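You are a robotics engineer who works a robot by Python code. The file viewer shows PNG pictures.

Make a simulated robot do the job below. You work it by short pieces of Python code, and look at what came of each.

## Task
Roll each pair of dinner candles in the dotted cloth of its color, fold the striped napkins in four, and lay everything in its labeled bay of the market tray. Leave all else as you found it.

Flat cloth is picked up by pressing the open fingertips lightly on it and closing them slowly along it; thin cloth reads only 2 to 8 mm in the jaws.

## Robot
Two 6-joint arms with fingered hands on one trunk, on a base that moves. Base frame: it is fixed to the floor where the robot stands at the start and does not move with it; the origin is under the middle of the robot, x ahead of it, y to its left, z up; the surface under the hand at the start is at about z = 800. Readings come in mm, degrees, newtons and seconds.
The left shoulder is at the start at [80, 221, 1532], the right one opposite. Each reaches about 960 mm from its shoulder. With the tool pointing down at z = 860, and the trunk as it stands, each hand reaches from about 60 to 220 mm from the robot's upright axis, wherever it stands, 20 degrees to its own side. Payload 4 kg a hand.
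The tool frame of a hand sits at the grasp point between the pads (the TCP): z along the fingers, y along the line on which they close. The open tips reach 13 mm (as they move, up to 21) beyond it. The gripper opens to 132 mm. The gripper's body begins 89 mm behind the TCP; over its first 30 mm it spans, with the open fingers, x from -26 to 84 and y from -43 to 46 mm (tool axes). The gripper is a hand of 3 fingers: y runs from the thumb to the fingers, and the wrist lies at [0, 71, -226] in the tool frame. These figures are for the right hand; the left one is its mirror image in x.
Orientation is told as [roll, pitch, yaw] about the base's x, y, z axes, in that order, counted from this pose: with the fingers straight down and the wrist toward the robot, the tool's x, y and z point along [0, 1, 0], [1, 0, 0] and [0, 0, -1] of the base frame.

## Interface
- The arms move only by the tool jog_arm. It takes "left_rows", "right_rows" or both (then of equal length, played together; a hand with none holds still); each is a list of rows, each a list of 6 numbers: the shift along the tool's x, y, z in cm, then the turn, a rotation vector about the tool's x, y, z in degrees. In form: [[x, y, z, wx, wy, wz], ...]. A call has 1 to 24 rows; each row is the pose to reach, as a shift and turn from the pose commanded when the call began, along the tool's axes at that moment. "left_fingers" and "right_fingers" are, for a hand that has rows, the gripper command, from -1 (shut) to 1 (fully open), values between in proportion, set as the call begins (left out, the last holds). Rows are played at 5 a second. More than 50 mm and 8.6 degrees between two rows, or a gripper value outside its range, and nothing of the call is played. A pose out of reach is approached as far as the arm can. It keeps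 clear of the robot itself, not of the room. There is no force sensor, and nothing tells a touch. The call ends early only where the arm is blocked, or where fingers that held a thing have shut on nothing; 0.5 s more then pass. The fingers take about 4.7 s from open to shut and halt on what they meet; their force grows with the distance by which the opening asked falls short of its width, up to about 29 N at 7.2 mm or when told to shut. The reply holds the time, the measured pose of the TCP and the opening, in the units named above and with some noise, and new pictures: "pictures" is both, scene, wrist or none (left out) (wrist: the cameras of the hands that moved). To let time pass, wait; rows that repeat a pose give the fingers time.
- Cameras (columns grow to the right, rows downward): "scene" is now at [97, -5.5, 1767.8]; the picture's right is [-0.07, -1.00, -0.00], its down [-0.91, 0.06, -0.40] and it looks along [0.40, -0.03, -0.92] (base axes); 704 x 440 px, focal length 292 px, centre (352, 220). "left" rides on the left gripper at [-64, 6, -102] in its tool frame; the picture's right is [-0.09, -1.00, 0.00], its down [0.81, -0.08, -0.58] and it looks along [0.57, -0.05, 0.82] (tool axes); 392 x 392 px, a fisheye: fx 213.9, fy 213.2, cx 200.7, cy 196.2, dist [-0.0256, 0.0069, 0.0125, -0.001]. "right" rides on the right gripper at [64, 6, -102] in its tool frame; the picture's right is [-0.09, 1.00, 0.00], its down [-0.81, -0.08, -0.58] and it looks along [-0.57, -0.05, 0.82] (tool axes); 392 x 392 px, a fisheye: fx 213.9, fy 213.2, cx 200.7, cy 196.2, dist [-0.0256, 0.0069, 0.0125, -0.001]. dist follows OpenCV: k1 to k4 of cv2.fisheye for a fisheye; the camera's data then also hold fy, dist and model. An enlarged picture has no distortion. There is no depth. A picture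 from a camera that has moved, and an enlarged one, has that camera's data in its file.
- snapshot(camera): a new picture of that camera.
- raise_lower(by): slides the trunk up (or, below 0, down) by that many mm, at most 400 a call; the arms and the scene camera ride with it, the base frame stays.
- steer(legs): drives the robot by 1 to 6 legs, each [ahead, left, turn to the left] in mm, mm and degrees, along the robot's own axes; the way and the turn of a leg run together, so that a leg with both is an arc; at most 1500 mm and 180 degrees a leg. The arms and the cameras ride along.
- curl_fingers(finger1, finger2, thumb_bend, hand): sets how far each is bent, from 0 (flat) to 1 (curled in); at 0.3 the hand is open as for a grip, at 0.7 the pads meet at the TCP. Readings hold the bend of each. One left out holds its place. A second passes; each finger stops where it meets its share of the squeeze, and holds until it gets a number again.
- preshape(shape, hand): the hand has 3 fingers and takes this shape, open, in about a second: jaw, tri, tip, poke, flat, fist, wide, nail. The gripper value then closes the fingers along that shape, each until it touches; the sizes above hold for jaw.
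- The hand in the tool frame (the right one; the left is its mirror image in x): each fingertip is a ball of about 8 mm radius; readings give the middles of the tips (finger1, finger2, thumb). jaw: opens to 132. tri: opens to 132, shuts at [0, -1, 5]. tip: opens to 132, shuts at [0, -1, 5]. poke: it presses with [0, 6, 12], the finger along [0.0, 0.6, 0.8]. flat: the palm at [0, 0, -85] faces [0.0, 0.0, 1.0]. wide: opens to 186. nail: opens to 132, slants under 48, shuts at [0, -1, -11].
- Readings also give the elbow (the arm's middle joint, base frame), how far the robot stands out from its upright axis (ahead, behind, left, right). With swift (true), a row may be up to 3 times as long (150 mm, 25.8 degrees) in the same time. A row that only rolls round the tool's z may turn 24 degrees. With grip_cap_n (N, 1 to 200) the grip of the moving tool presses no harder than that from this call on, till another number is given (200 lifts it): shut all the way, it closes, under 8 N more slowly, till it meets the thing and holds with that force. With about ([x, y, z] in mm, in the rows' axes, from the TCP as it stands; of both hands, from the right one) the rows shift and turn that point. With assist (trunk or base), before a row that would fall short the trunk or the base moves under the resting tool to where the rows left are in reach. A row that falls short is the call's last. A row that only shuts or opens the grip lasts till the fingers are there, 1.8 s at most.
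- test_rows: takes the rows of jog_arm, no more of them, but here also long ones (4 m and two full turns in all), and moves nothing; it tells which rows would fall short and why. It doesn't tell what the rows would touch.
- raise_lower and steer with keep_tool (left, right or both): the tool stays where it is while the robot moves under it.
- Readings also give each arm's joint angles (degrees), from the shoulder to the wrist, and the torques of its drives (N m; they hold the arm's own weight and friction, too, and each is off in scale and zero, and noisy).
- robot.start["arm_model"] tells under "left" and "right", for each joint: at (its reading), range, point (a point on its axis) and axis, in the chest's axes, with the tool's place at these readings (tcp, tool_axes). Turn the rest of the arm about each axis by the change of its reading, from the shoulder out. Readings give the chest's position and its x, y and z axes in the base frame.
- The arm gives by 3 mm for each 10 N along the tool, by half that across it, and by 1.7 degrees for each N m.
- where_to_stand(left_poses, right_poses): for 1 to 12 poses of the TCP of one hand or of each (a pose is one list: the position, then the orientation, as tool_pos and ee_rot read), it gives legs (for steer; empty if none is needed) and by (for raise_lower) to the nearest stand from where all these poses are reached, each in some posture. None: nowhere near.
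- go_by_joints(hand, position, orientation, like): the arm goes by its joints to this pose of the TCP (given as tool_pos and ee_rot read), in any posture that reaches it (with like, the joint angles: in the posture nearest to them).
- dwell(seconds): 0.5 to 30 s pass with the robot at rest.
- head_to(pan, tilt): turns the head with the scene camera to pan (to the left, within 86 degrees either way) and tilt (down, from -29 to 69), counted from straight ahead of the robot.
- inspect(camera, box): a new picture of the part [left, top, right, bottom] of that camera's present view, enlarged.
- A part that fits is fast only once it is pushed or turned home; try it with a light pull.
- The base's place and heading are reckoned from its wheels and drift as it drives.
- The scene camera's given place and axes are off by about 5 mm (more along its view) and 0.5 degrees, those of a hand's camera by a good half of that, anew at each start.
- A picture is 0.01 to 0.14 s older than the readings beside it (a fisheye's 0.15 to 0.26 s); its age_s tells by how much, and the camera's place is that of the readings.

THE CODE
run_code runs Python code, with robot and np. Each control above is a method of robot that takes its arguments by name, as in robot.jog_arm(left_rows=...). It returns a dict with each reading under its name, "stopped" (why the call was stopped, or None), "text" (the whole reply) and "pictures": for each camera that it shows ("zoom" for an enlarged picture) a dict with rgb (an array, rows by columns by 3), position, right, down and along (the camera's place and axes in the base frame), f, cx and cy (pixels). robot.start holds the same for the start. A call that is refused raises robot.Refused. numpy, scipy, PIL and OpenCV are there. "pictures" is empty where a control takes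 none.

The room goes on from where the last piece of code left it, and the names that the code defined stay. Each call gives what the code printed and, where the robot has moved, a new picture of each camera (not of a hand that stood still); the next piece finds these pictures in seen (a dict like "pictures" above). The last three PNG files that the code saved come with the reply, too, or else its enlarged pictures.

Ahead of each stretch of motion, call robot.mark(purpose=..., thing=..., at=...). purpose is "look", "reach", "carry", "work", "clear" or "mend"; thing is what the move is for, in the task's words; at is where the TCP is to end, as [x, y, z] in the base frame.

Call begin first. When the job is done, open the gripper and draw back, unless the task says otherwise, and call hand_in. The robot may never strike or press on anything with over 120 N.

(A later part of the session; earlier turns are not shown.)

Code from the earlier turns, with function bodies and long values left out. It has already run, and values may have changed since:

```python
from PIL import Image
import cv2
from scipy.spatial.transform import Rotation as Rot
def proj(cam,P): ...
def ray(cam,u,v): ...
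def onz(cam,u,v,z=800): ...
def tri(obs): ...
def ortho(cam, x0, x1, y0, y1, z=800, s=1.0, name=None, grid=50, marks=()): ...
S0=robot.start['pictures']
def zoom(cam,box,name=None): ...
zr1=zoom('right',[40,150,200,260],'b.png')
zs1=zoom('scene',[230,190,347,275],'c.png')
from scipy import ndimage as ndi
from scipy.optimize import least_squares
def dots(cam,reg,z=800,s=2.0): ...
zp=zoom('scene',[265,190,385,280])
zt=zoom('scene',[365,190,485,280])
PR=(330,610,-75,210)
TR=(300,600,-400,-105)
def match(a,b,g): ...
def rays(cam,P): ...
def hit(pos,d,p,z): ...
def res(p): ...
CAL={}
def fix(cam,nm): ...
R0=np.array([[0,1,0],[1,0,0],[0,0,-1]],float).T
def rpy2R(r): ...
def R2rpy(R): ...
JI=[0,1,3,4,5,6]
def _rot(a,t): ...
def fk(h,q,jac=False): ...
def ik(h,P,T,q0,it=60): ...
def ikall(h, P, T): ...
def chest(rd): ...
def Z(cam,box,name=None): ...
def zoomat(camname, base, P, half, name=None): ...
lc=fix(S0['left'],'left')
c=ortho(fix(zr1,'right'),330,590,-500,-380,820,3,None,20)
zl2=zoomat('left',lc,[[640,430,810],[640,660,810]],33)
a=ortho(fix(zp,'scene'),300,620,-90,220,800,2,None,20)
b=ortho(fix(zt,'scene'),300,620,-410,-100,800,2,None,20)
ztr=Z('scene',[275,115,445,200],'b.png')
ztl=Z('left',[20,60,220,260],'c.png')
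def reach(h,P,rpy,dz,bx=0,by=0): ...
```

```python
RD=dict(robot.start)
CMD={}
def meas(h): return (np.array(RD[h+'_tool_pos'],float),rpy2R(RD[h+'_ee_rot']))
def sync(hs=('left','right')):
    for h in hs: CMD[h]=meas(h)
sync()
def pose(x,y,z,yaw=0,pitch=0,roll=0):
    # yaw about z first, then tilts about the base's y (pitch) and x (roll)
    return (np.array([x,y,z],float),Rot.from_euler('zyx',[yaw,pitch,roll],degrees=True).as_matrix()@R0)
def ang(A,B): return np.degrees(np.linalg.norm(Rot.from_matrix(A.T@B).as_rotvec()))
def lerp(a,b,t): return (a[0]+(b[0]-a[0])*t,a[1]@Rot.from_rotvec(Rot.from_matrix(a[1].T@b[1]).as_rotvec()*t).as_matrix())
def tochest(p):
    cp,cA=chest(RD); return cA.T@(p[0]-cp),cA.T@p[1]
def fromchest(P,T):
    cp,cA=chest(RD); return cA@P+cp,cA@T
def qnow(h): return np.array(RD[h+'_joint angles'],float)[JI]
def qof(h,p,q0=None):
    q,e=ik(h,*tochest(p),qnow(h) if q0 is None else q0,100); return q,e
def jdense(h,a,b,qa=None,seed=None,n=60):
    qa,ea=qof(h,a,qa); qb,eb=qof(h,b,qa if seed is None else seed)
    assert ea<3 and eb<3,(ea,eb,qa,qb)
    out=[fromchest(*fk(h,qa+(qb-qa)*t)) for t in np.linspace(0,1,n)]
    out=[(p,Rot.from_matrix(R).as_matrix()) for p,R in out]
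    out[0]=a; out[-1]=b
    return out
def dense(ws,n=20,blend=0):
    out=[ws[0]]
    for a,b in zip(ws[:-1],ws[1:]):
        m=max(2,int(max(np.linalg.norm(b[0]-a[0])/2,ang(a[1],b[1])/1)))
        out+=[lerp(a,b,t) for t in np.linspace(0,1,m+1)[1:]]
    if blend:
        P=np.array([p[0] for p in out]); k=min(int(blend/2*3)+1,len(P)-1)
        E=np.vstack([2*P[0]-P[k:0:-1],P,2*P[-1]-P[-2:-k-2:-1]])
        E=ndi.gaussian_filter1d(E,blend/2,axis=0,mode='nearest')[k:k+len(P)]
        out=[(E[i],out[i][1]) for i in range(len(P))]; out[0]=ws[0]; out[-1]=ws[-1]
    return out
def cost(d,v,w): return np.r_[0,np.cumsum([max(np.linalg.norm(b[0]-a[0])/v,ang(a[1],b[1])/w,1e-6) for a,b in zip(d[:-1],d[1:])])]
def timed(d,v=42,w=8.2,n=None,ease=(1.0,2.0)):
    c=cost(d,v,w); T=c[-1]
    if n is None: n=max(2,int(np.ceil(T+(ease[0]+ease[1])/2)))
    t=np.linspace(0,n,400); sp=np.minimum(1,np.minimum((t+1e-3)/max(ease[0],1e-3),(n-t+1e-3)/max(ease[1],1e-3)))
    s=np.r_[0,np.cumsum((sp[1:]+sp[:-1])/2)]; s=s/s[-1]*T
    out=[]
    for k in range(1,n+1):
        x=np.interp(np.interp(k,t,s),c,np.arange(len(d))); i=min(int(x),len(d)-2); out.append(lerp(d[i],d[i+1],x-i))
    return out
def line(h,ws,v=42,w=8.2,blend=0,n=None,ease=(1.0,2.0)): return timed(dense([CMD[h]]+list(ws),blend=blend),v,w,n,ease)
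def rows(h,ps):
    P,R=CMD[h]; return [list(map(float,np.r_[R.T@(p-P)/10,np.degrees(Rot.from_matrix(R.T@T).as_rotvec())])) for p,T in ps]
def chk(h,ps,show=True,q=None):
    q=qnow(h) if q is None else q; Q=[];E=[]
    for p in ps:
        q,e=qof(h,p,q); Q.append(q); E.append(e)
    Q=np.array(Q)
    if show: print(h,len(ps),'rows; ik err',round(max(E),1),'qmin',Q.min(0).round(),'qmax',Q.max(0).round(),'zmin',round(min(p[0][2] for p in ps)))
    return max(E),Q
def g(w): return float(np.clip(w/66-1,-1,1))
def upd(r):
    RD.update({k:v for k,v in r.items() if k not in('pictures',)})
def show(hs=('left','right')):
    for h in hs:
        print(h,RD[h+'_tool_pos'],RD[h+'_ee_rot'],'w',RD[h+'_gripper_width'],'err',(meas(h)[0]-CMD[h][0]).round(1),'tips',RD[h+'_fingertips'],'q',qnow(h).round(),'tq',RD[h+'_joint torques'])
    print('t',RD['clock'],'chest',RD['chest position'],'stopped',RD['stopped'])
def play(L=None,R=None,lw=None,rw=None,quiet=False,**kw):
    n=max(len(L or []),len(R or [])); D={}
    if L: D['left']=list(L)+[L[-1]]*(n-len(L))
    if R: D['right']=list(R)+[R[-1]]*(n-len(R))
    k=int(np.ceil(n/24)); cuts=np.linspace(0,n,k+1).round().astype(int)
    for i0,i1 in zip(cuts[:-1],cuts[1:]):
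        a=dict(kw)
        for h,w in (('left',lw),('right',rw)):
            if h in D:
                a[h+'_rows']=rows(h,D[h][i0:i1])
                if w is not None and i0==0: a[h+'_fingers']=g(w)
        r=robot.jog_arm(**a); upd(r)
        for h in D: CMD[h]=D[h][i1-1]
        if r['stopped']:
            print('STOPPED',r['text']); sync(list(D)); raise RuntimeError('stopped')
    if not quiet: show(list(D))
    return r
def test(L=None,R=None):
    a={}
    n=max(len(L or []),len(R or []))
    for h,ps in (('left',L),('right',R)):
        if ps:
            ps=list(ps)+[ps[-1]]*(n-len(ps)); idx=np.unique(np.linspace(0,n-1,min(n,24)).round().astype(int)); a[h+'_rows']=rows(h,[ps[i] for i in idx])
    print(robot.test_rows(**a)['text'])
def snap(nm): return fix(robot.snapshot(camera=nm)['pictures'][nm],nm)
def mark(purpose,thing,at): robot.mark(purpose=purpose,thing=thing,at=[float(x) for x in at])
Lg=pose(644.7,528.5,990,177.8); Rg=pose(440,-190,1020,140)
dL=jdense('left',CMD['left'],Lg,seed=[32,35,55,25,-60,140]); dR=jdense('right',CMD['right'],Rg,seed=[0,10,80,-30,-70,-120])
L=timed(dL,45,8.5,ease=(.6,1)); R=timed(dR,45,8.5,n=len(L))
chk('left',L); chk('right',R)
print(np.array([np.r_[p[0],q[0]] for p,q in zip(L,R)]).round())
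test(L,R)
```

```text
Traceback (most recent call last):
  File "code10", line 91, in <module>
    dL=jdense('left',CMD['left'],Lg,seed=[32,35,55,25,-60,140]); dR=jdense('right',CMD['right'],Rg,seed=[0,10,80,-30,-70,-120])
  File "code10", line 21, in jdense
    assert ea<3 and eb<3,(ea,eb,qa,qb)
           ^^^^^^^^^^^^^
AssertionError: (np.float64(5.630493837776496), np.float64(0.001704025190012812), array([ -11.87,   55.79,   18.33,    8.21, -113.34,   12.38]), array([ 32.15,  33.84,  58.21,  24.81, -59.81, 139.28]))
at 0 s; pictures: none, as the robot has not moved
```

```python
def moff(h):
    cp,cA=chest(RD); P,T=fk(h,qnow(h)); return np.array(RD[h+'_tool_pos'])-(cA@P+cp)
OFF={h:moff(h) for h in ('left','right')}; print(OFF)
def qof(h,p,q0=None):
    return ik(h,*tochest((p[0]-OFF[h],p[1])),qnow(h) if q0 is None else q0,100)
def jdense(h,a,b,qa=None,seed=None,n=60):
    qa,ea=qof(h,a,qa); qb,eb=qof(h,b,qa if seed is None else seed)
    assert ea<7 and eb<3,(ea,eb,qa,qb)
    out=[fromchest(*fk(h,qa+(qb-qa)*t)) for t in np.linspace(0,1,n)]
    out=[(p+OFF[h],Rot.from_matrix(R).as_matrix()) for p,R in out]
    out[0]=a; out[-1]=b
    return out
dL=jdense('left',CMD['left'],Lg,seed=[32,35,55,25,-60,140]); dR=jdense('right',CMD['right'],Rg,seed=[0,10,80,-30,-70,-120])
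L=timed(dL,45,8.5,ease=(.6,1)); R=timed(dR,45,8.5,n=len(L))
chk('left',L); chk('right',R)
print(np.array([np.r_[p[0],R2rpy(p[1]),q[0],R2rpy(q[1])] for p,q in zip(L,R)]).round())
test(L,R)
```

```text
{'left': array([ 3.61, -0.47, -2.6 ]), 'right': array([ 3.16, -0.39, -2.57])}
left 23 rows; ik err 0.3 qmin [ -10.   33.   15.    9. -109.   16.] qmax [ 32.  57.  60.  25. -61. 139.] zmin 975
right 23 rows; ik err 0.3 qmin [ -14.   -9.   36.  -31. -112. -131.] qmax [ 12.  39. 121.  -9. -87. -16.] zmin 899
[[ 661.  103.  991.    2.   -2.    5.  588. -343.  904.    1.   -1.    3.]
 [ 675.  129.  987.    4.   -5.   12.  594. -329.  901.    2.   -4.    9.]
 [ 686.  154.  983.    5.   -8.   20.  598. -314.  900.    3.   -7.   15.]
 [ 696.  180.  981.    6.  -11.   27.  600. -300.  899.    4.   -9.   21.]
 [ 703.  206.  979.    6.  -14.   35.  600. -285.  899.    4.  -11.   28.]
 [ 708.  232.  978.    6.  -17.   43.  599. -272.  901.    4.  -13.   34.]
 [ 711.  257.  977.    5.  -19.   51.  596. -258.  903.    4.  -15.   41.]
 [ 712.  282.  976.    4.  -21.   59.  592. -245.  906.    3.  -17.   47.]
 [ 711.  306.  976.    3.  -22.   68.  586. -233.  909.    2.  -18.   54.]
 [ 709.  329.  976.    2.  -23.   77.  579. -223.  913.    1.  -19.   61.]
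 [ 706.  350.  975.    0.  -23.   85.  570. -213.  918.    0.  -19.   68.]
 [ 702.  371.  975.   -2.  -23.   94.  560. -204.  923.   -1.  -19.   75.]
 [ 697.  390.  975.   -3.  -23.  103.  550. -196.  929.   -2.  -18.   82.]
 [ 691.  409.  975.   -5.  -21.  112.  539. -190.  936.   -3.  -17.   89.]
 [ 685.  426.  975.   -6.  -20.  120.  527. -185.  944.   -4.  -16.   96.]
 [ 679.  442.  976.   -6.  -18.  128.  515. -182.  952.   -4.  -14.  103.]
 [ 673.  457.  976.   -7.  -16.  136.  502. -180.  961.   -5.  -13.  109.]
 [ 667.  471.  978.   -7.  -13.  144.  489. -179.  970.   -5.  -10.  116.]
 [ 661.  484.  979.   -6.  -10.  152.  477. -180.  981.   -4.   -8.  122.]
 [ 656.  497.  981.   -5.   -7.  159.  464. -182.  993.   -3.   -5.  128.]
 [ 651.  510.  984.   -3.   -4.  167.  452. -185. 1006.   -2.   -3.  134.]
 [ 647.  522.  988.   -1.   -1.  174.  443. -189. 1016.   -0.   -1.  139.]
 [ 645.  528.  990.    0.    0.  178.  440. -190. 1020.    0.    0.  140.]]
every row is in reach
left fingertips at the last pose, as now bent (base frame): [[567.0, 545.0, 987.0], [566.0, 521.0, 987.0], [716.0, 527.0, 988.0]]
right fingertips at the last pose, as now bent (base frame): [[374.0, -151.0, 1017.0], [389.0, -132.0, 1017.0], [495.0, -237.0, 1018.0]]
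at 0 s; pictures: scene
```

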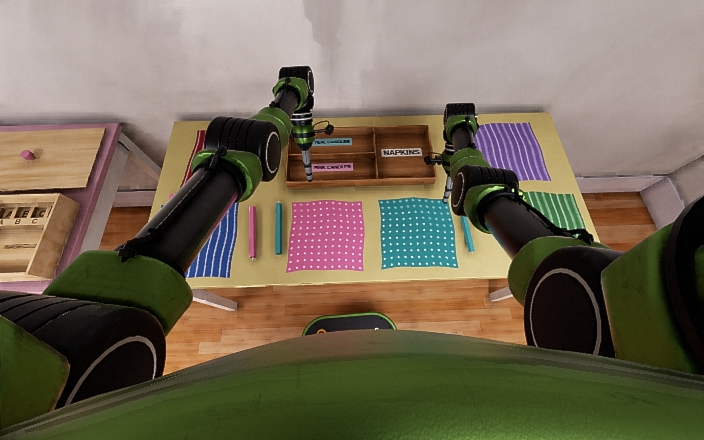

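```python
mark('reach','pink dinner candle',[644.7,528.5,890])
r=play(L,R,lw=38,rw=40)
c1=snap('left'); r1=snap('right')
r=robot.raise_lower(by=-100); upd(r); sync(); show()
c2=snap('left'); r2=snap('right')
a=ortho(c1,560,730,400,680,820,3,None,20); b=ortho(c2,560,730,400,680,820,3,None,20,marks=[CMD['left'][0]])
Image.fromarray(np.vstack([a,b])).save('a.png')
```

```text
left [640.6, 530.2, 991.5] [0.0, 0.1, 177.7] w 38.2 err [-4.1  1.7  1.5] tips [[-12.6, 27.1, 5.4], [12.1, 26.1, 4.3], [0.3, -28.1, 4.4]] q [ 33.  33.  61.  25. -61. 139.] tq [-0.02, 19.48, 0.68, 6.72, 0.27, 0.46, -0.07]
right [437.5, -188.8, 1021.7] [0.2, 0.3, 140.0] w 39.9 err [-2.5  1.2  1.7] tips [[12.5, 28.7, 4.6], [-12.1, 28.2, 5.4], [0.0, -29.5, 4.2]] q [ -14.   -9.  121.  -32.  -86. -131.] tq [1.21, 6.53, -0.31, 5.42, -0.53, 0.38, 0.01]
t 5.9 chest [3.4, 1.4, 1531.6] stopped None
left [640.4, 530.0, 892.4] [0.1, 0.1, 177.7] w 38.2 err [0. 0. 0.] tips [[-12.6, 27.1, 5.4], [12.1, 26.1, 4.3], [0.3, -28.1, 4.4]] q [ 33.  33.  61.  25. -61. 139.] tq [0.61, 20.47, 1.11, 7.07, 0.13, 0.51, -0.11]
right [437.5, -189.1, 922.1] [0.2, 0.2, 140.0] w 39.9 err [0. 0. 0.] tips [[12.5, 28.7, 4.6], [-12.1, 28.2, 5.4], [0.0, -29.5, 4.2]] q [ -14.   -9.  121.  -32.  -86. -131.] tq [0.69, 7.25, -0.11, 5.34, -0.62, 0.34, 0.05]
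t 7.6 chest [3.6, 1.4, 1431.0] stopped None
at 8 s; pictures: scene, right, left, a.png
```

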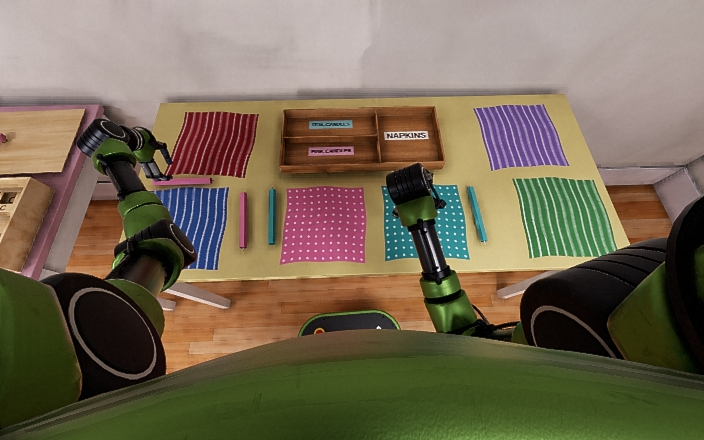

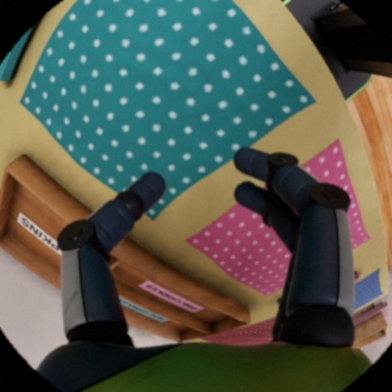

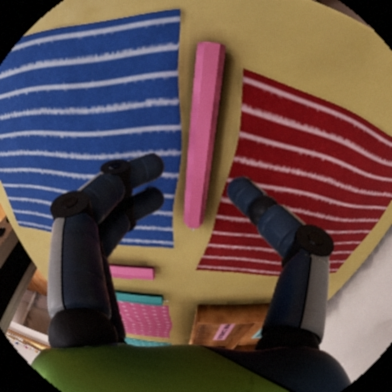

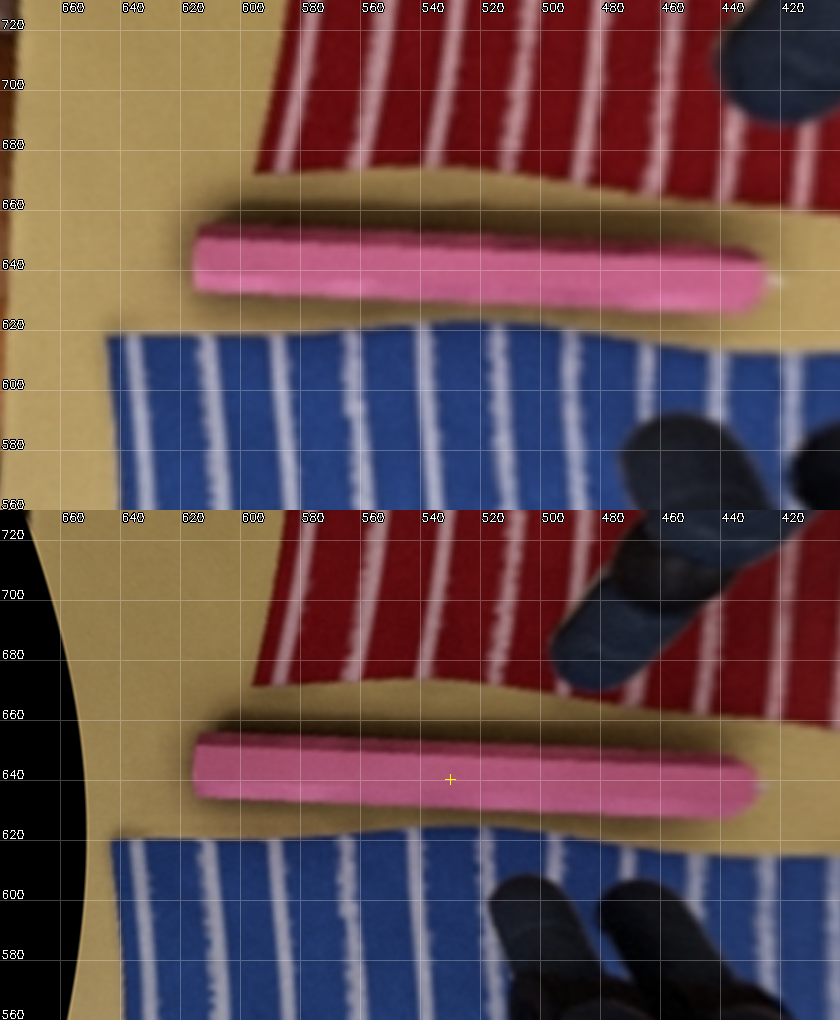

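```python
def zfit(c1,c2,reg):
    d1=dots(c1,reg); d2=dots(c2,reg); i,j,sh=match(d1,d2,[0,0])
    def f(p):
        return (hit(c1['position'],rays(c1,d1[i]),np.r_[p[1:3],np.zeros(4)],p[0])-hit(c2['position'],rays(c2,d2[j]),np.zeros(6),p[0])).ravel()
    o=least_squares(f,[800,0,0],loss='soft_l1'); print(len(i),o.x,np.std(o.fun))
zfit(r1,r2,TR)
for z in (796,798,800,802,804,806):
    a=ortho(c1,560,730,530,660,z,2,None,0).astype(np.float32); b=ortho(c2,560,730,530,660,z,2,None,0).astype(np.float32)
    m=np.ones(a.shape[:2],bool); m[(730-668)*2:(730-618)*2]=False
    f=lambda im:(im/ (im.sum(2,keepdims=True)+1))[...,0]
    best=max((np.corrcoef(np.roll(f(a),(dy,dx),(0,1))[m],f(b)[m])[0,1],dx,dy) for dx in range(-5,6) for dy in range(-5,6))
    print(z,best)
sc=snap('scene')
zA=Z('scene',[140,95,300,200]); zB=Z('scene',[460,90,640,200]); zC=Z('scene',[470,165,640,270])
Image.fromarray(ortho(sc,260,980,-900,750,800,.9)).save('a.png')
print(RD['robot x, y, heading'],RD['stands out'])
```

```text
104 [793.59   0.99   1.03] 0.2437708586687113
796 (np.float64(0.9889136559662763), -2, 0)
798 (np.float64(0.9871956686483765), -2, 0)
800 (np.float64(0.9840347785139139), -2, 0)
802 (np.float64(0.9805163810594115), -2, 0)
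804 (np.float64(0.9763998064517625), -2, 0)
806 (np.float64(0.9710854877923942), -2, 0)
[-0.7, 3.4, 0.4] [710.0, 290.0, 620.0, 310.0]
at 8 s; pictures: a.png
```

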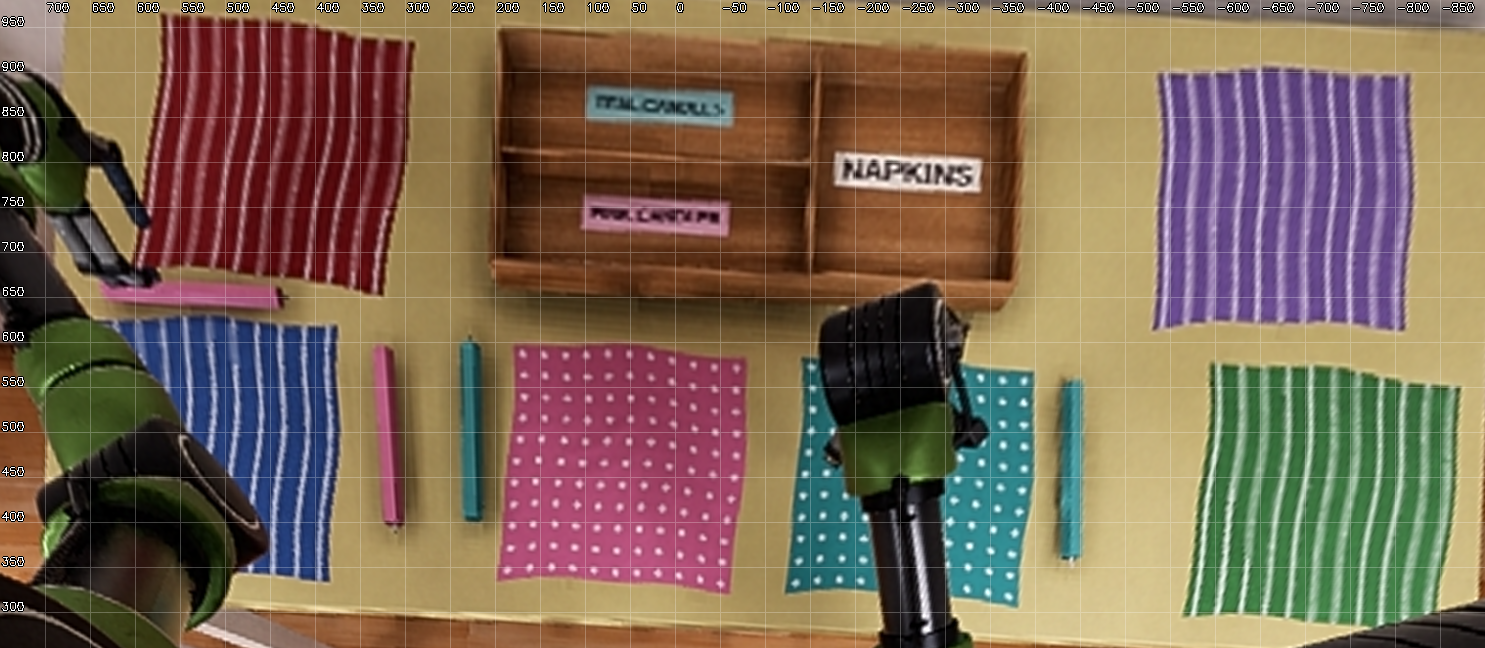

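```python
raw=lambda nm: robot.snapshot(camera=nm)['pictures'][nm]
r3=raw('right'); l3=raw('left'); zp2=zoom('scene',[265,180,385,275])
print(r3['position'],r2['position'],r1['position'],r1['age_s'],r3['age_s'])
views=[('scene',zp,PR),('scene',zt,TR),('left',S0['left'],PR),('right',S0['right'],TR),('right',r3,TR),('scene',zp2,PR)]
def fixp(cam,p):
    c=dict(cam); A=np.c_[c['right'],c['down'],c['along']]
    c['position']=c['position']+A@p[:3]; B=A@Rot.from_rotvec(np.radians(p[3:6])).as_matrix()
    c['right'],c['down'],c['along']=B[:,0],B[:,1],B[:,2]; return c
ref={PR:dots(fix(zp,'scene'),PR),TR:dots(fix(zt,'scene'),TR)}
OBS=[]
for nm,cam,reg in views:
    cf=fix(cam,nm); d=dots(cf,reg); i,j,sh=match(ref[reg],d,[0,0]); A=np.c_[cf['right'],cf['down'],cf['along']]
    OBS.append((nm,cam,reg,i,rays(cf,d[j])@A)); print(nm,len(i),sh)
IDX={'scene':0,'left':6,'right':12}
def res(p):
    z=p[18]; H={PR:[],TR:[]}; out=[]
    for k,(nm,cam,reg,i,dc) in enumerate(OBS):
        c=fixp(cam,p[IDX[nm]:IDX[nm]+6]); A=np.c_[c['right'],c['down'],c['along']]
        e=p[19+6*k:25+6*k]
        xy=hit(c['position'],dc@A.T,e,z); M=np.full((len(ref[reg]),2),np.nan); M[i]=xy; H[reg].append(M)
        out.append(np.r_[e[:3]/.8,e[3:]/.12])
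    for reg in H:
        M=np.array(H[reg]); D=M-np.nanmean(M,0); out.append(D[~np.isnan(D)]/.5)
    out.append(np.r_[p[:3]/5,p[3:6]/.5,p[6:9]/2.5,p[9:12]/.3,p[12:15]/2.5,p[15:18]/.3,(z-800)/15])
    return np.concatenate(out)
o=least_squares(res,np.r_[np.zeros(18),800,np.zeros(6*len(OBS))],loss='soft_l1')
print(o.x[:6],o.x[6:12],o.x[12:18],o.x[18]); print(np.sqrt(np.diag(np.linalg.inv(o.jac.T@o.jac)))[:19])
zf=zoom('left',[120,130,280,240],'a.png')
im=zf['rgb'].copy(); P,R_=meas('left')
for t in RD['left_fingertips']:
    c=P+R_@np.array(t); uv=proj(zf,c); rr=8*zf['f']/np.linalg.norm(c-zf['position']); cv2.circle(im,(int(round(uv[0])),int(round(uv[1]))),int(round(rr)),(0,255,0),1)
Image.fromarray(im).resize((784,784),Image.LANCZOS).save('a.png')
```

```text
[ 391.9 -233.5 1024.2] [ 389.62 -233.15 1023.07] [ 389.72 -232.95 1122.77] 0.227 0.228
scene 121 [0. 0.]
scene 120 [0. 0.]
left 120 [-0.16  0.01]
right 88 [-0.24  0.05]
right 103 [3.08 2.47]
scene 121 [-0.11  0.36]
[-0.24  5.02  1.01 -0.17  0.29  0.45] [ 1.48 -0.28 -1.26 -0.12  0.14  0.05] [ 1.16  0.4   0.51  0.16 -0.09 -0.12] 800.1195206558363
[2.73 2.58 4.1  0.13 0.15 0.21 2.34 1.95 2.1  0.13 0.18 0.19 0.84 1.35 1.66 0.12 0.15 0.19 2.6 ]
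at 8 s; pictures: a.png
```

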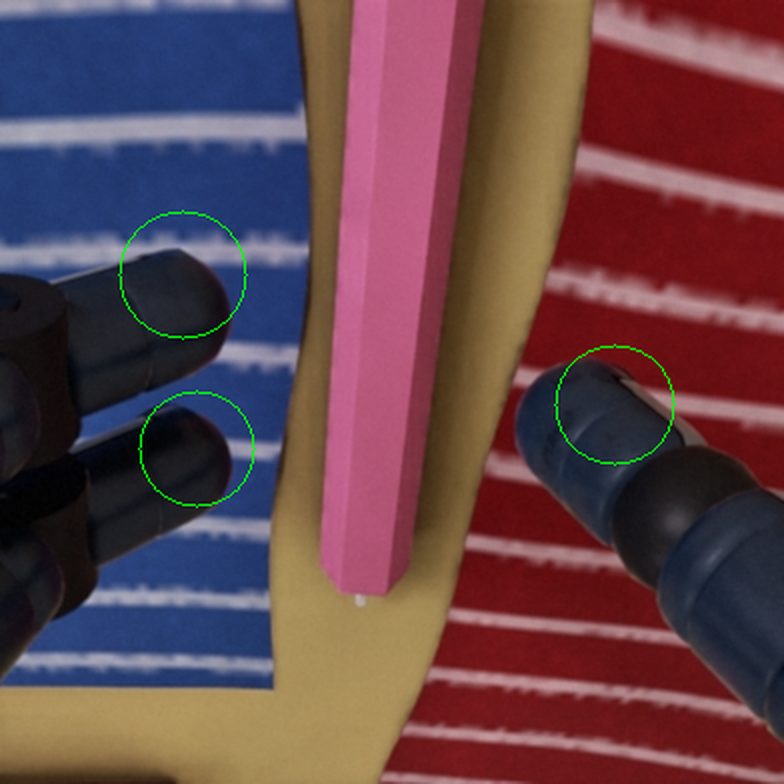

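```python
def tipview(h,box,cal=False):
    zf=zoom(h,box); 
    if cal: zf=fix(zf,h)
    im=cv2.resize(zf['rgb'],(784,784),interpolation=cv2.INTER_CUBIC); im=(255*(im/255.)**.6).astype(np.uint8); P,R_=meas(h); U=[]
    for t in RD[h+'_fingertips']:
        c=P+R_@np.array(t); uv=proj(zf,c)*2; rr=16*zf['f']/np.linalg.norm(c-zf['position']); cv2.circle(im,(int(round(uv[0])),int(round(uv[1]))),int(round(rr)),(0,255,0),1); U.append(uv)
    print(h,np.round(U)); return im,zf
a,zfl=tipview('left',[120,130,280,240]); b,zfr=tipview('right',[120,130,280,240])
Image.fromarray(np.hstack([a,b])).save('a.png')
```

```text
left [[183. 273.]
 [195. 447.]
 [614. 404.]]
right [[623. 272.]
 [610. 436.]
 [170. 399.]]
at 8 s; pictures: a.png
```

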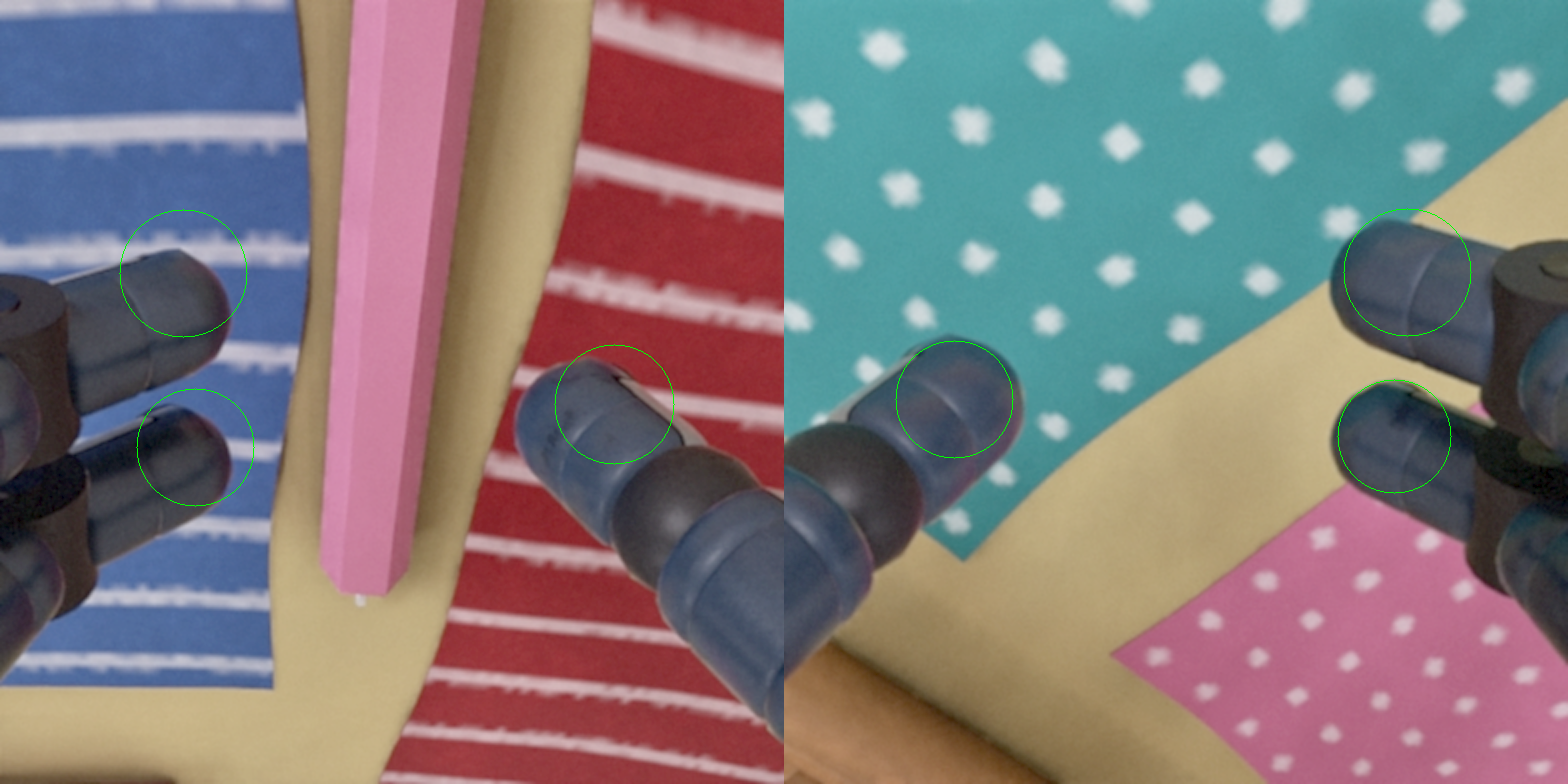

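```python
TIPC=[]
for h,zf,sh in (('left',zfl,(-14,12)),('right',zfr,(0,2.5))):
    P,R_=meas(h); c=P+R_@np.array([0,0,5.]); TIPC.append((h,zf,c,proj(zf,c)+sh))
res0=res
def res1(p):
    return np.r_[res0(p),np.concatenate([(proj(fixp(zf,p[IDX[h]:IDX[h]+6]),c)-uv)/2.5 for h,zf,c,uv in TIPC])]
o=least_squares(res1,o.x,loss='soft_l1')
print(o.x[:6],o.x[6:12],o.x[12:18],o.x[18])
for nm in IDX: CAL[nm]=(o.x[IDX[nm]:IDX[nm]+3].copy(),np.radians(o.x[IDX[nm]+3:IDX[nm]+6]))
c2=snap('left')
a=ortho(c2,600,690,400,680,820,4,'a.png',20,marks=[CMD['left'][0]])
a=ortho(fix(zs1,'scene'),370,630,190,370,820,3,None,20)
b=ortho(fix(zp2,'scene'),310,620,-90,220,800,2.52,None,20)[:780]
Image.fromarray(np.hstack([a,b])).save('b.png')
```

```text
[ 1.29  5.39  5.16 -0.18  0.3   0.46] [ 3.24 -3.08 -1.33 -0.12  0.14  0.06] [ 0.48 -0.26  1.33  0.16 -0.09 -0.12] 799.9314475338368
at 8 s; pictures: a.png, b.png
```

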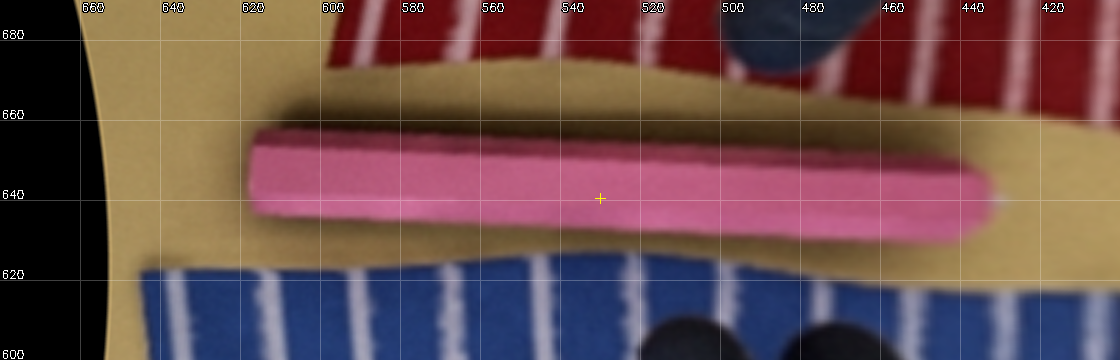

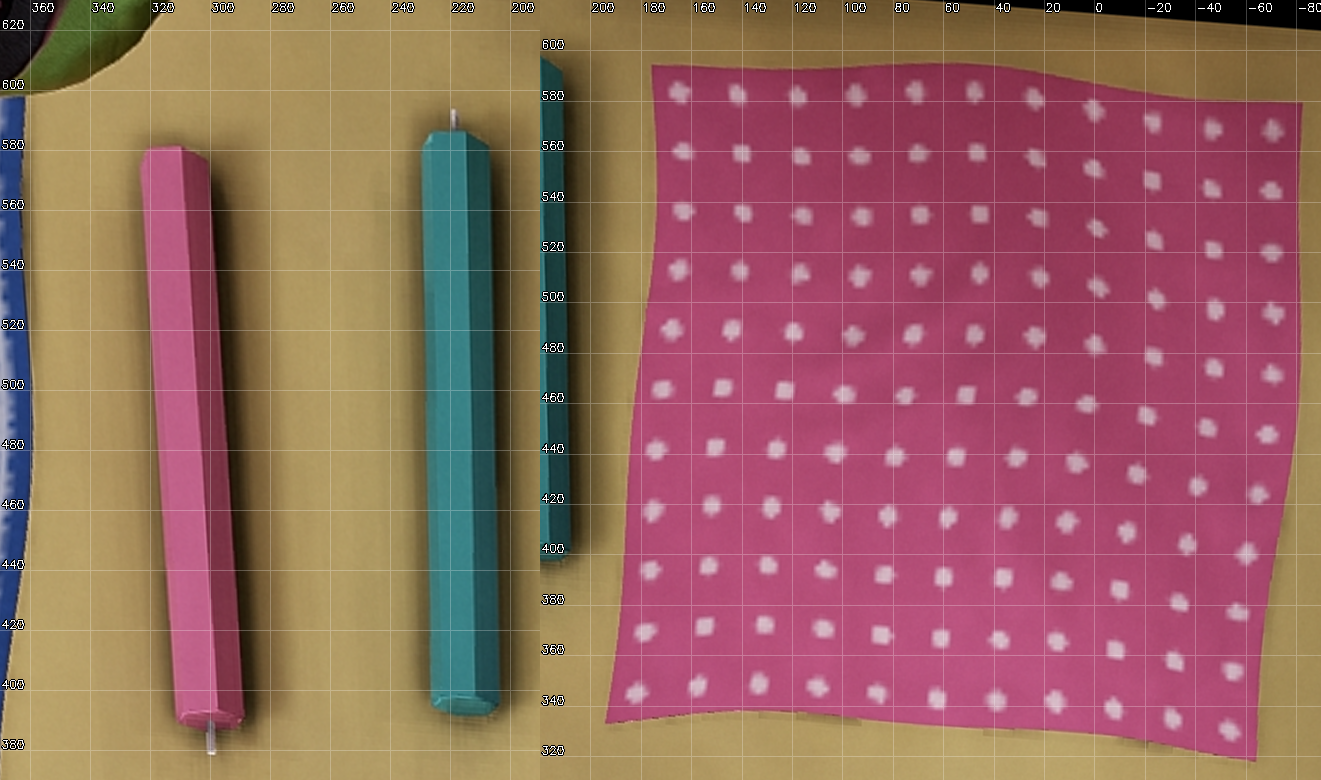

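```python
G=pose(643,523,816,177.9)
L=line('left',[pose(643,523,860,177.9),G],v=30,blend=6)
chk('left',L)
mark('reach','pink dinner candle',G[0])
r=play(L)
c=snap('left'); ortho(c,590,700,440,620,810,5,'a.png',20,marks=[meas('left')[0]]);
```

```text
left 5 rows; ik err 0.2 qmin [ 32.  33.  43.  25. -60. 133.] qmax [ 32.  35.  59.  29. -48. 139.] zmin 816
left [642.9, 522.9, 815.7] [0.1, -0.1, 178.1] w 38.2 err [-0.1 -0.1 -0.3] tips [[-12.6, 27.1, 5.4], [12.1, 26.1, 4.3], [0.3, -28.1, 4.4]] q [ 32.  36.  43.  29. -47. 132.] tq [1.11, 20.22, 0.96, 7.0, 0.34, 0.57, -0.05]
t 8.9 chest [3.3, 1.3, 1431.3] stopped None
at 9 s; pictures: scene, left, a.png
```

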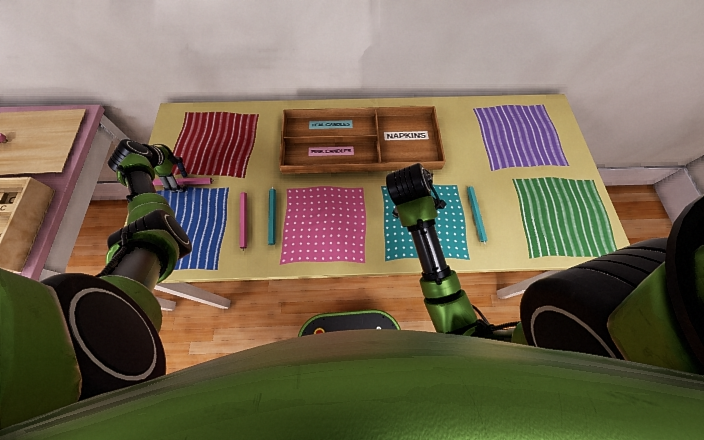

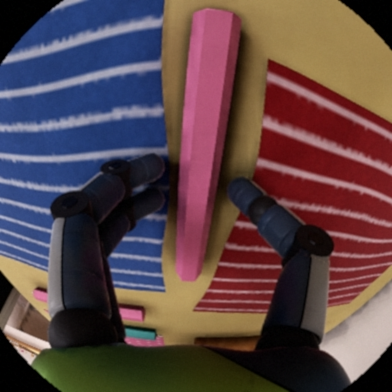

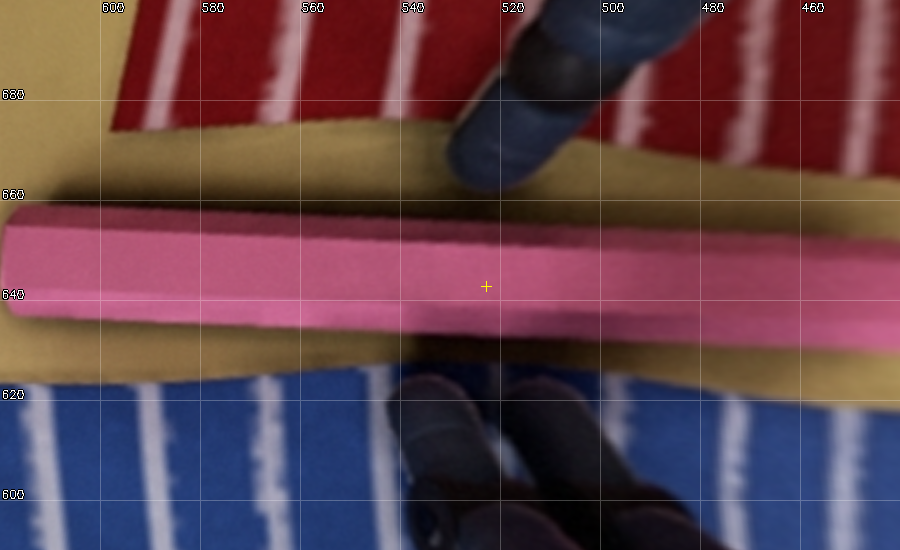

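```python
r=play([CMD['left']],lw=0,grip_cap_n=10)
for p in (-8,-10,-12,-14,-16,-20):
    print(p,[ (qof('left',pose(446,58,z,-3.6,p),[0,10,80,10,-110,20])[0].round(),round(qof('left',pose(446,58,z,-3.6,p),[0,10,80,10,-110,20])[1],1)) for z in (819,870)])
z=Z('left',[120,110,280,270],'a.png')
```

```text
left [642.8, 522.5, 815.8] [0.1, -0.1, 178.2] w 18.3 err [-0.2 -0.5 -0.2] tips [[-12.8, 19.3, 5.2], [11.9, 19.0, 6.4], [0.0, -15.7, 4.1]] q [ 32.  36.  43.  29. -47. 132.] tq [0.44, 19.66, 0.61, 5.43, 0.28, 0.37, -0.02]
t 10.3 chest [3.2, 1.3, 1431.3] stopped None
-8 [(array([ -23.,    9.,   86.,   12., -115.,   23.]), np.float64(67.5)), (array([ -22.,    9.,   96.,   13., -115.,   26.]), np.float64(133.4))]
-10 [(array([ -23.,    7.,   88.,   11., -115.,   23.]), np.float64(57.3)), (array([ -23.,    8.,   97.,   12., -115.,   26.]), np.float64(121.9))]
-12 [(array([ -24.,    6.,   89.,   10., -115.,   24.]), np.float64(46.7)), (array([ -23.,    7.,   99.,   11., -115.,   26.]), np.float64(110.2))]
-14 [(array([ -24.,    5.,   91.,    9., -115.,   24.]), np.float64(35.9)), (array([ -24.,    5.,  100.,   10., -115.,   26.]), np.float64(98.2))]
-16 [(array([ -24.,    4.,   92.,    9., -115.,   24.]), np.float64(24.8)), (array([ -24.,    4.,  101.,    9., -115.,   25.]), np.float64(85.9))]
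-20 [(array([ -26.,    1.,   95.,    7., -115.,   24.]), np.float64(2.0)), (array([ -25.,    2.,  103.,    8., -115.,   26.]), np.float64(60.7))]
at 10 s; pictures: scene, left, a.png
```

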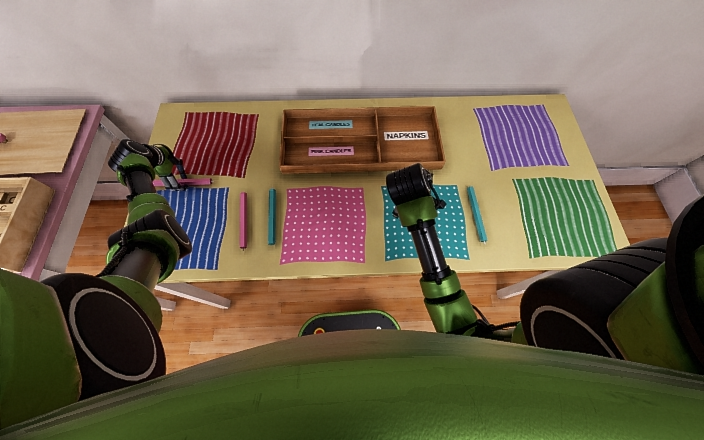

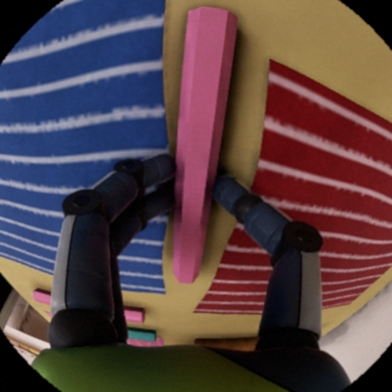

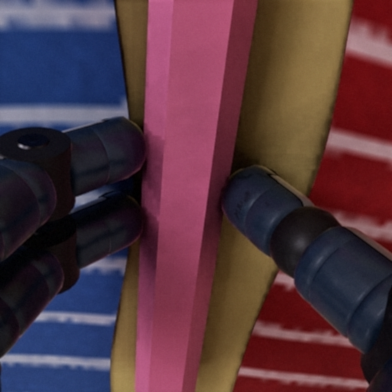

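```python
def tcp_for(center,R,off): return np.array(center,float)-R@np.array(off,float)
Rp=pose(0,0,0,-3.6,-22)[1]
PL=(tcp_for([446,58,815.6],Rp,[0,1.7,5.8]),Rp)
up=pose(635,518,895,177.9); hov=pose(440,80,880,8,-34)
d=dense([CMD['left'],up])+jdense('left',up,hov,seed=[-20,0,100,10,-110,25])[1:]+dense([hov,(PL[0]+[0,0,12],pose(0,0,0,-3.6,-24.5)[1]),PL])[1:]
L=timed(d,42,8.2)
chk('left',L); print(PL[0])
print(np.array([np.r_[p[0],R2rpy(p[1]),min((p[0]+p[1]@[s*95,0,17])[2] for s in (1,-1))] for p in L]).round())
test(L)
```

```text
left 27 rows; ik err 0.3 qmin [ -27.   -8.   50.    5. -114.   25.] qmax [ 32.  34. 113.  27. -52. 140.] zmin 820
[442.25  58.11 820.34]
[[641. 522. 836.   0.   0. 178. 819.]
 [637. 519. 877.   0.   0. 178. 860.]
 [634. 505. 892.  -2.  -1. 174. 872.]
 [633. 482. 886.  -5.  -3. 167. 862.]
 [630. 460. 881.  -7.  -5. 159. 853.]
 [628. 438. 877.  -9.  -7. 152. 845.]
 [625. 416. 874. -11.  -9. 145. 839.]
 [621. 395. 872. -13. -12. 138. 834.]
 [617. 374. 870. -14. -14. 131. 831.]
 [613. 352. 868. -16. -17. 123. 828.]
 [607. 331. 867. -16. -19. 116. 826.]
 [601. 310. 867. -17. -21. 109. 826.]
 [595. 288. 866. -17. -23. 101. 826.]
 [587. 267. 867. -17. -25.  93. 827.]
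 [578. 246. 867. -16. -27.  85. 829.]
 [568. 225. 868. -16. -29.  77. 831.]
 [557. 204. 869. -15. -31.  69. 834.]
 [544. 183. 870. -14. -32.  60. 837.]
 [530. 163. 871. -12. -33.  52. 840.]
 [514. 144. 873. -11. -34.  43. 844.]
 [497. 125. 874.  -9. -34.  34. 847.]
 [478. 108. 876.  -8. -34.  25. 851.]
 [458.  92. 878.  -6. -34.  17. 855.]
 [440.  78. 875.  -5. -33.   8. 855.]
 [441.  66. 850.  -1. -28.   1. 834.]
 [442.  58. 830.   2. -24.  -4. 812.]
 [442.  58. 820.   1. -22.  -4. 802.]]
left hand would fall short: row 23 (row 23: joint 6 at its end (1 is at the shoulder); short by 13.0 mm and 211.0 degrees; another posture of the arm reaches the last pose; with assist the robot looks for a place from which the rows are in reach)
left fingertips at the last pose, as now bent (base frame): [[462.0, 45.0, 821.0], [464.0, 69.0, 821.0], [430.0, 59.0, 810.0]]
at 10 s; pictures: scene
```

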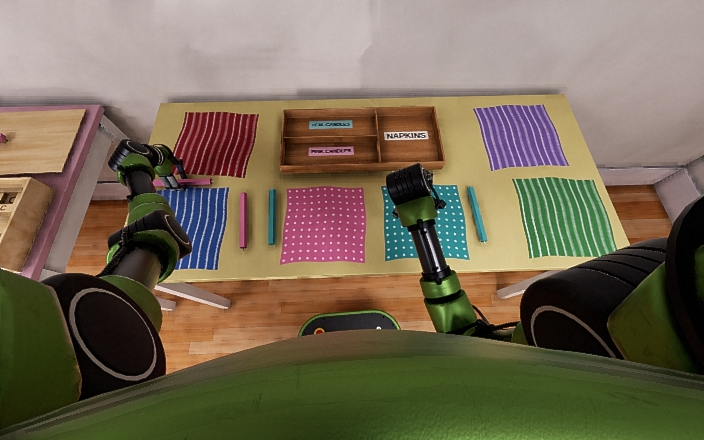

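```python
Rp=pose(0,0,0,-3.6,-25)[1]
PL=(tcp_for([446,58,816.8],Rp,[0,1.7,5.8]),Rp)
def via(ps,Rs,blend=20):
    d=dense([(np.array(p,float),np.eye(3)) for p in ps],blend=blend); return np.array([p[0] for p in d])
Pp=via([CMD['left'][0],[640,520,900],[560,300,925],[450,70,885],PL[0]],None,20)
n=len(Pp); s=np.linspace(0,1,n)
def sm(x): x=np.clip(x,0,1); return x*x*(3-2*x)
u=np.clip((s-.07)/(.9-.07),0,1)
yaw=177.9+(-3.6-177.9)*u
pit=np.interp(s,[0,.1,.45,.8,.88,1],[0,0,-22,-40,-39,-25]); pit=ndi.gaussian_filter1d(pit,4,mode='nearest'); pit[-1]=-25
pit=np.where(s>.9,np.interp(Pp[:,2],[PL[0][2],885],[-25,-39]),pit)
d=[pose(*Pp[i],yaw[i],pit[i]) for i in range(n)]; d[0]=CMD['left']; d[-1]=PL
L=timed(d,42,8.2)
e,Q=chk('left',L)
print(np.array([np.r_[p[0],R2rpy(p[1]),min((p[0]+p[1]@[s*95,0,17])[2] for s in (1,-1)),q[4]] for p,q in zip(L,Q)]).round())
test(L)
```

```text
left 27 rows; ik err 0.3 qmin [ -28.  -10.   50.    1. -111.   25.] qmax [ 33.  34. 116.  48. -52. 135.] zmin 821
[[ 642.  522.  837.    0.    0.  178.  820.  -52.]
 [ 641.  520.  871.   -0.    0.  174.  854.  -60.]
 [ 638.  515.  890.   -0.    1.  166.  872.  -66.]
 [ 633.  501.  900.   -1.    3.  158.  881.  -71.]
 [ 626.  481.  904.   -3.    5.  150.  882.  -75.]
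 [ 618.  460.  907.   -5.    7.  142.  882.  -79.]
 [ 610.  438.  909.   -8.    7.  134.  880.  -83.]
 [ 602.  416.  912.  -10.    8.  126.  878.  -86.]
 [ 594.  395.  914.  -13.    7.  118.  876.  -90.]
 [ 587.  373.  917.  -16.    6.  110.  874.  -93.]
 [ 579.  351.  919.  -19.    4.  103.  872.  -96.]
 [ 571.  330.  921.  -22.    2.   95.  871.  -99.]
 [ 562.  308.  923.  -24.   -1.   88.  869. -101.]
 [ 553.  287.  922.  -25.   -5.   80.  866. -103.]
 [ 544.  266.  919.  -26.   -8.   73.  862. -105.]
 [ 534.  245.  915.  -27.  -13.   67.  859. -105.]
 [ 524.  224.  912.  -27.  -17.   60.  857. -106.]
 [ 514.  204.  908.  -26.  -22.   53.  856. -105.]
 [ 504.  183.  905.  -24.  -26.   45.  856. -105.]
 [ 494.  162.  901.  -21.  -31.   38.  857. -104.]
 [ 484.  141.  897.  -18.  -35.   29.  860. -103.]
 [ 474.  120.  894.  -13.  -38.   20.  864. -102.]
 [ 464.   99.  890.   -6.  -39.   10.  869. -104.]
 [ 455.   81.  883.    0.  -38.   -1.  869. -107.]
 [ 447.   66.  859.    2.  -33.   -4.  841. -109.]
 [ 443.   60.  831.    2.  -27.   -4.  813. -111.]
 [ 442.   58.  821.    2.  -25.   -4.  803. -111.]]
left hand would fall short: row 22 (row 22: joint 6 at its end (1 is at the shoulder); short by 18.0 mm and 211.0 degrees; another posture of the arm reaches the last pose; with assist the robot looks for a place from which the rows are in reach)
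left fingertips at the last pose, as now bent (base frame): [[462.0, 45.0, 823.0], [463.0, 69.0, 823.0], [430.0, 59.0, 810.0]]
at 10 s; pictures: scene
```

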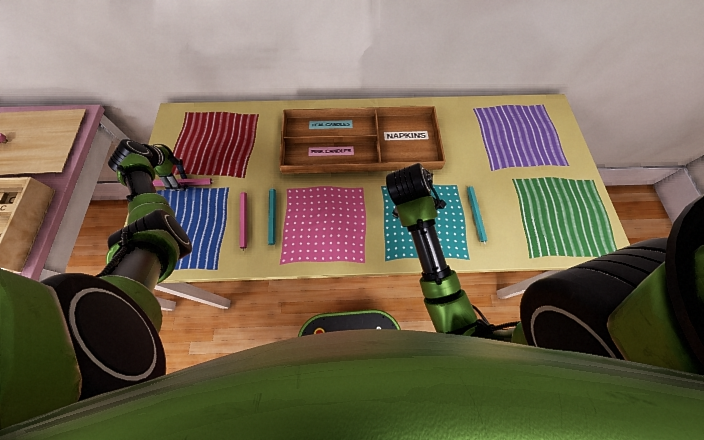

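```python
def rows(h,ps):
    P,R=CMD[h]; out=[]; prev=np.zeros(3)
    for p,T in ps:
        rv=np.degrees(Rot.from_matrix(R.T@T).as_rotvec()); a=np.linalg.norm(rv)
        if a>90:
            alt=rv*(a-360)/a
            if np.linalg.norm(alt-prev)<np.linalg.norm(rv-prev): rv=alt
        prev=rv; out.append(list(map(float,np.r_[R.T@(p-P)/10,rv])))
    return out
def test(L=None,R=None,quiet=False):
    a={}
    n=max(len(L or []),len(R or []))
    for h,ps in (('left',L),('right',R)):
        if ps:
            ps=list(ps)+[ps[-1]]*(n-len(ps)); idx=np.unique(np.linspace(0,n-1,min(n,24)).round().astype(int)); a[h+'_rows']=rows(h,[ps[i] for i in idx])
    t=robot.test_rows(**a)['text']; ok='every row is in reach' in t
    if not(ok and quiet): print(t)
    return ok
Rp=pose(0,0,0,-3.6,-23)[1]
PL=(tcp_for([446,58,816.2],Rp,[0,1.7,5.8]),Rp)
d[-1]=PL
L=timed(d,44,8.4,ease=(.7,1.5)); chk('left',L)
if test(L):
    mark('carry','pink dinner candle',PL[0])
    r=play(L)
    z=Z('left',[120,110,280,270],'a.png')
```

```text
left 27 rows; ik err 0.1 qmin [ -28.  -10.   52.    0. -113.   25.] qmax [ 33.  33. 116.  48. -53. 136.] zmin 821
every row is in reach
left fingertips at the last pose, as now bent (base frame): [[462.0, 45.0, 822.0], [464.0, 69.0, 822.0], [430.0, 59.0, 810.0]]
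left [443.2, 57.3, 820.7] [1.6, -23.0, -3.9] w 18.2 err [ 1.  -0.8 -0.2] tips [[-12.3, 19.2, 5.9], [11.5, 20.2, 6.3], [0.0, -15.7, 4.1]] q [ -26.   -1.   97.    6. -112.   25.] tq [0.93, 9.27, 0.51, 6.64, 0.17, 0.15, -0.07]
t 17.6 chest [1.8, -0.2, 1431.3] stopped None
at 18 s; pictures: scene, left, a.png
```

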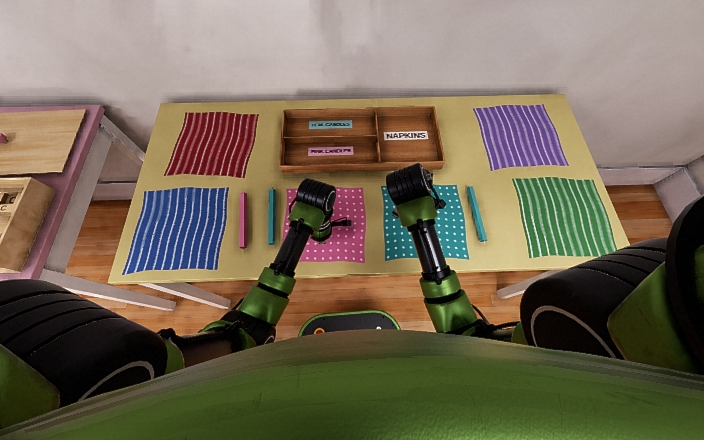

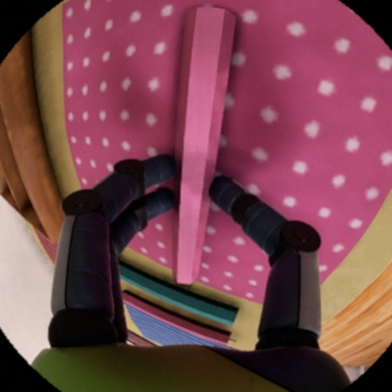

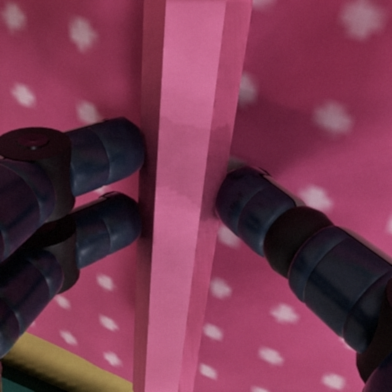

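```python
P0,Rq=CMD['left']
rel=[(P0+[0,0,.5],Rq),(P0+[0,0,2.5],Rq),(P0+[0,0,6],Rq)]
H1=pose(487,309.5,850,-86.4)
d=dense([rel[-1],pose(440,62,862,-5,-34),pose(465,190,880,-45,-20,-8),pose(487,300,868,-84,-2),H1],blend=10)
L=rel+timed(d,42,8.2)
chk('left',L)
if test(L,quiet=True):
    mark('clear','pink dinner candle',P0+[0,0,40])
    r=play(L[:5],lw=40,quiet=True)
    mark('reach','pink dinner candle',H1[0])
    r=play(L[5:])
    c=snap('left'); a=ortho(c,380,600,260,360,820,3.5,None,20,marks=[meas('left')[0]])
    zs=Z('scene',[265,180,385,275]); b=ortho(zs,300,608,-90,220,820,2.5,None,20)
    Image.fromarray(np.hstack([a,b])).save('a.png')
```

```text
left 17 rows; ik err 20.7 qmin [ -29.   -7.   95.  -41. -115.  -95.] qmax [  2.   5. 110.   6. -98.  25.] zmin 821
left hand would fall short: row 8, 9, 10, 11 (row 8: joint 5 at its end (1 is at the shoulder); short by 18.0 mm and 5.0 degrees; another posture of the arm reaches the last pose; with assist the robot looks for a place from which the rows are in reach)
left fingertips at the last pose, as now bent (base frame): [[477.0, 289.0, 843.0], [501.0, 290.0, 843.0], [487.0, 325.0, 845.0]]
at 18 s; pictures: scene
```

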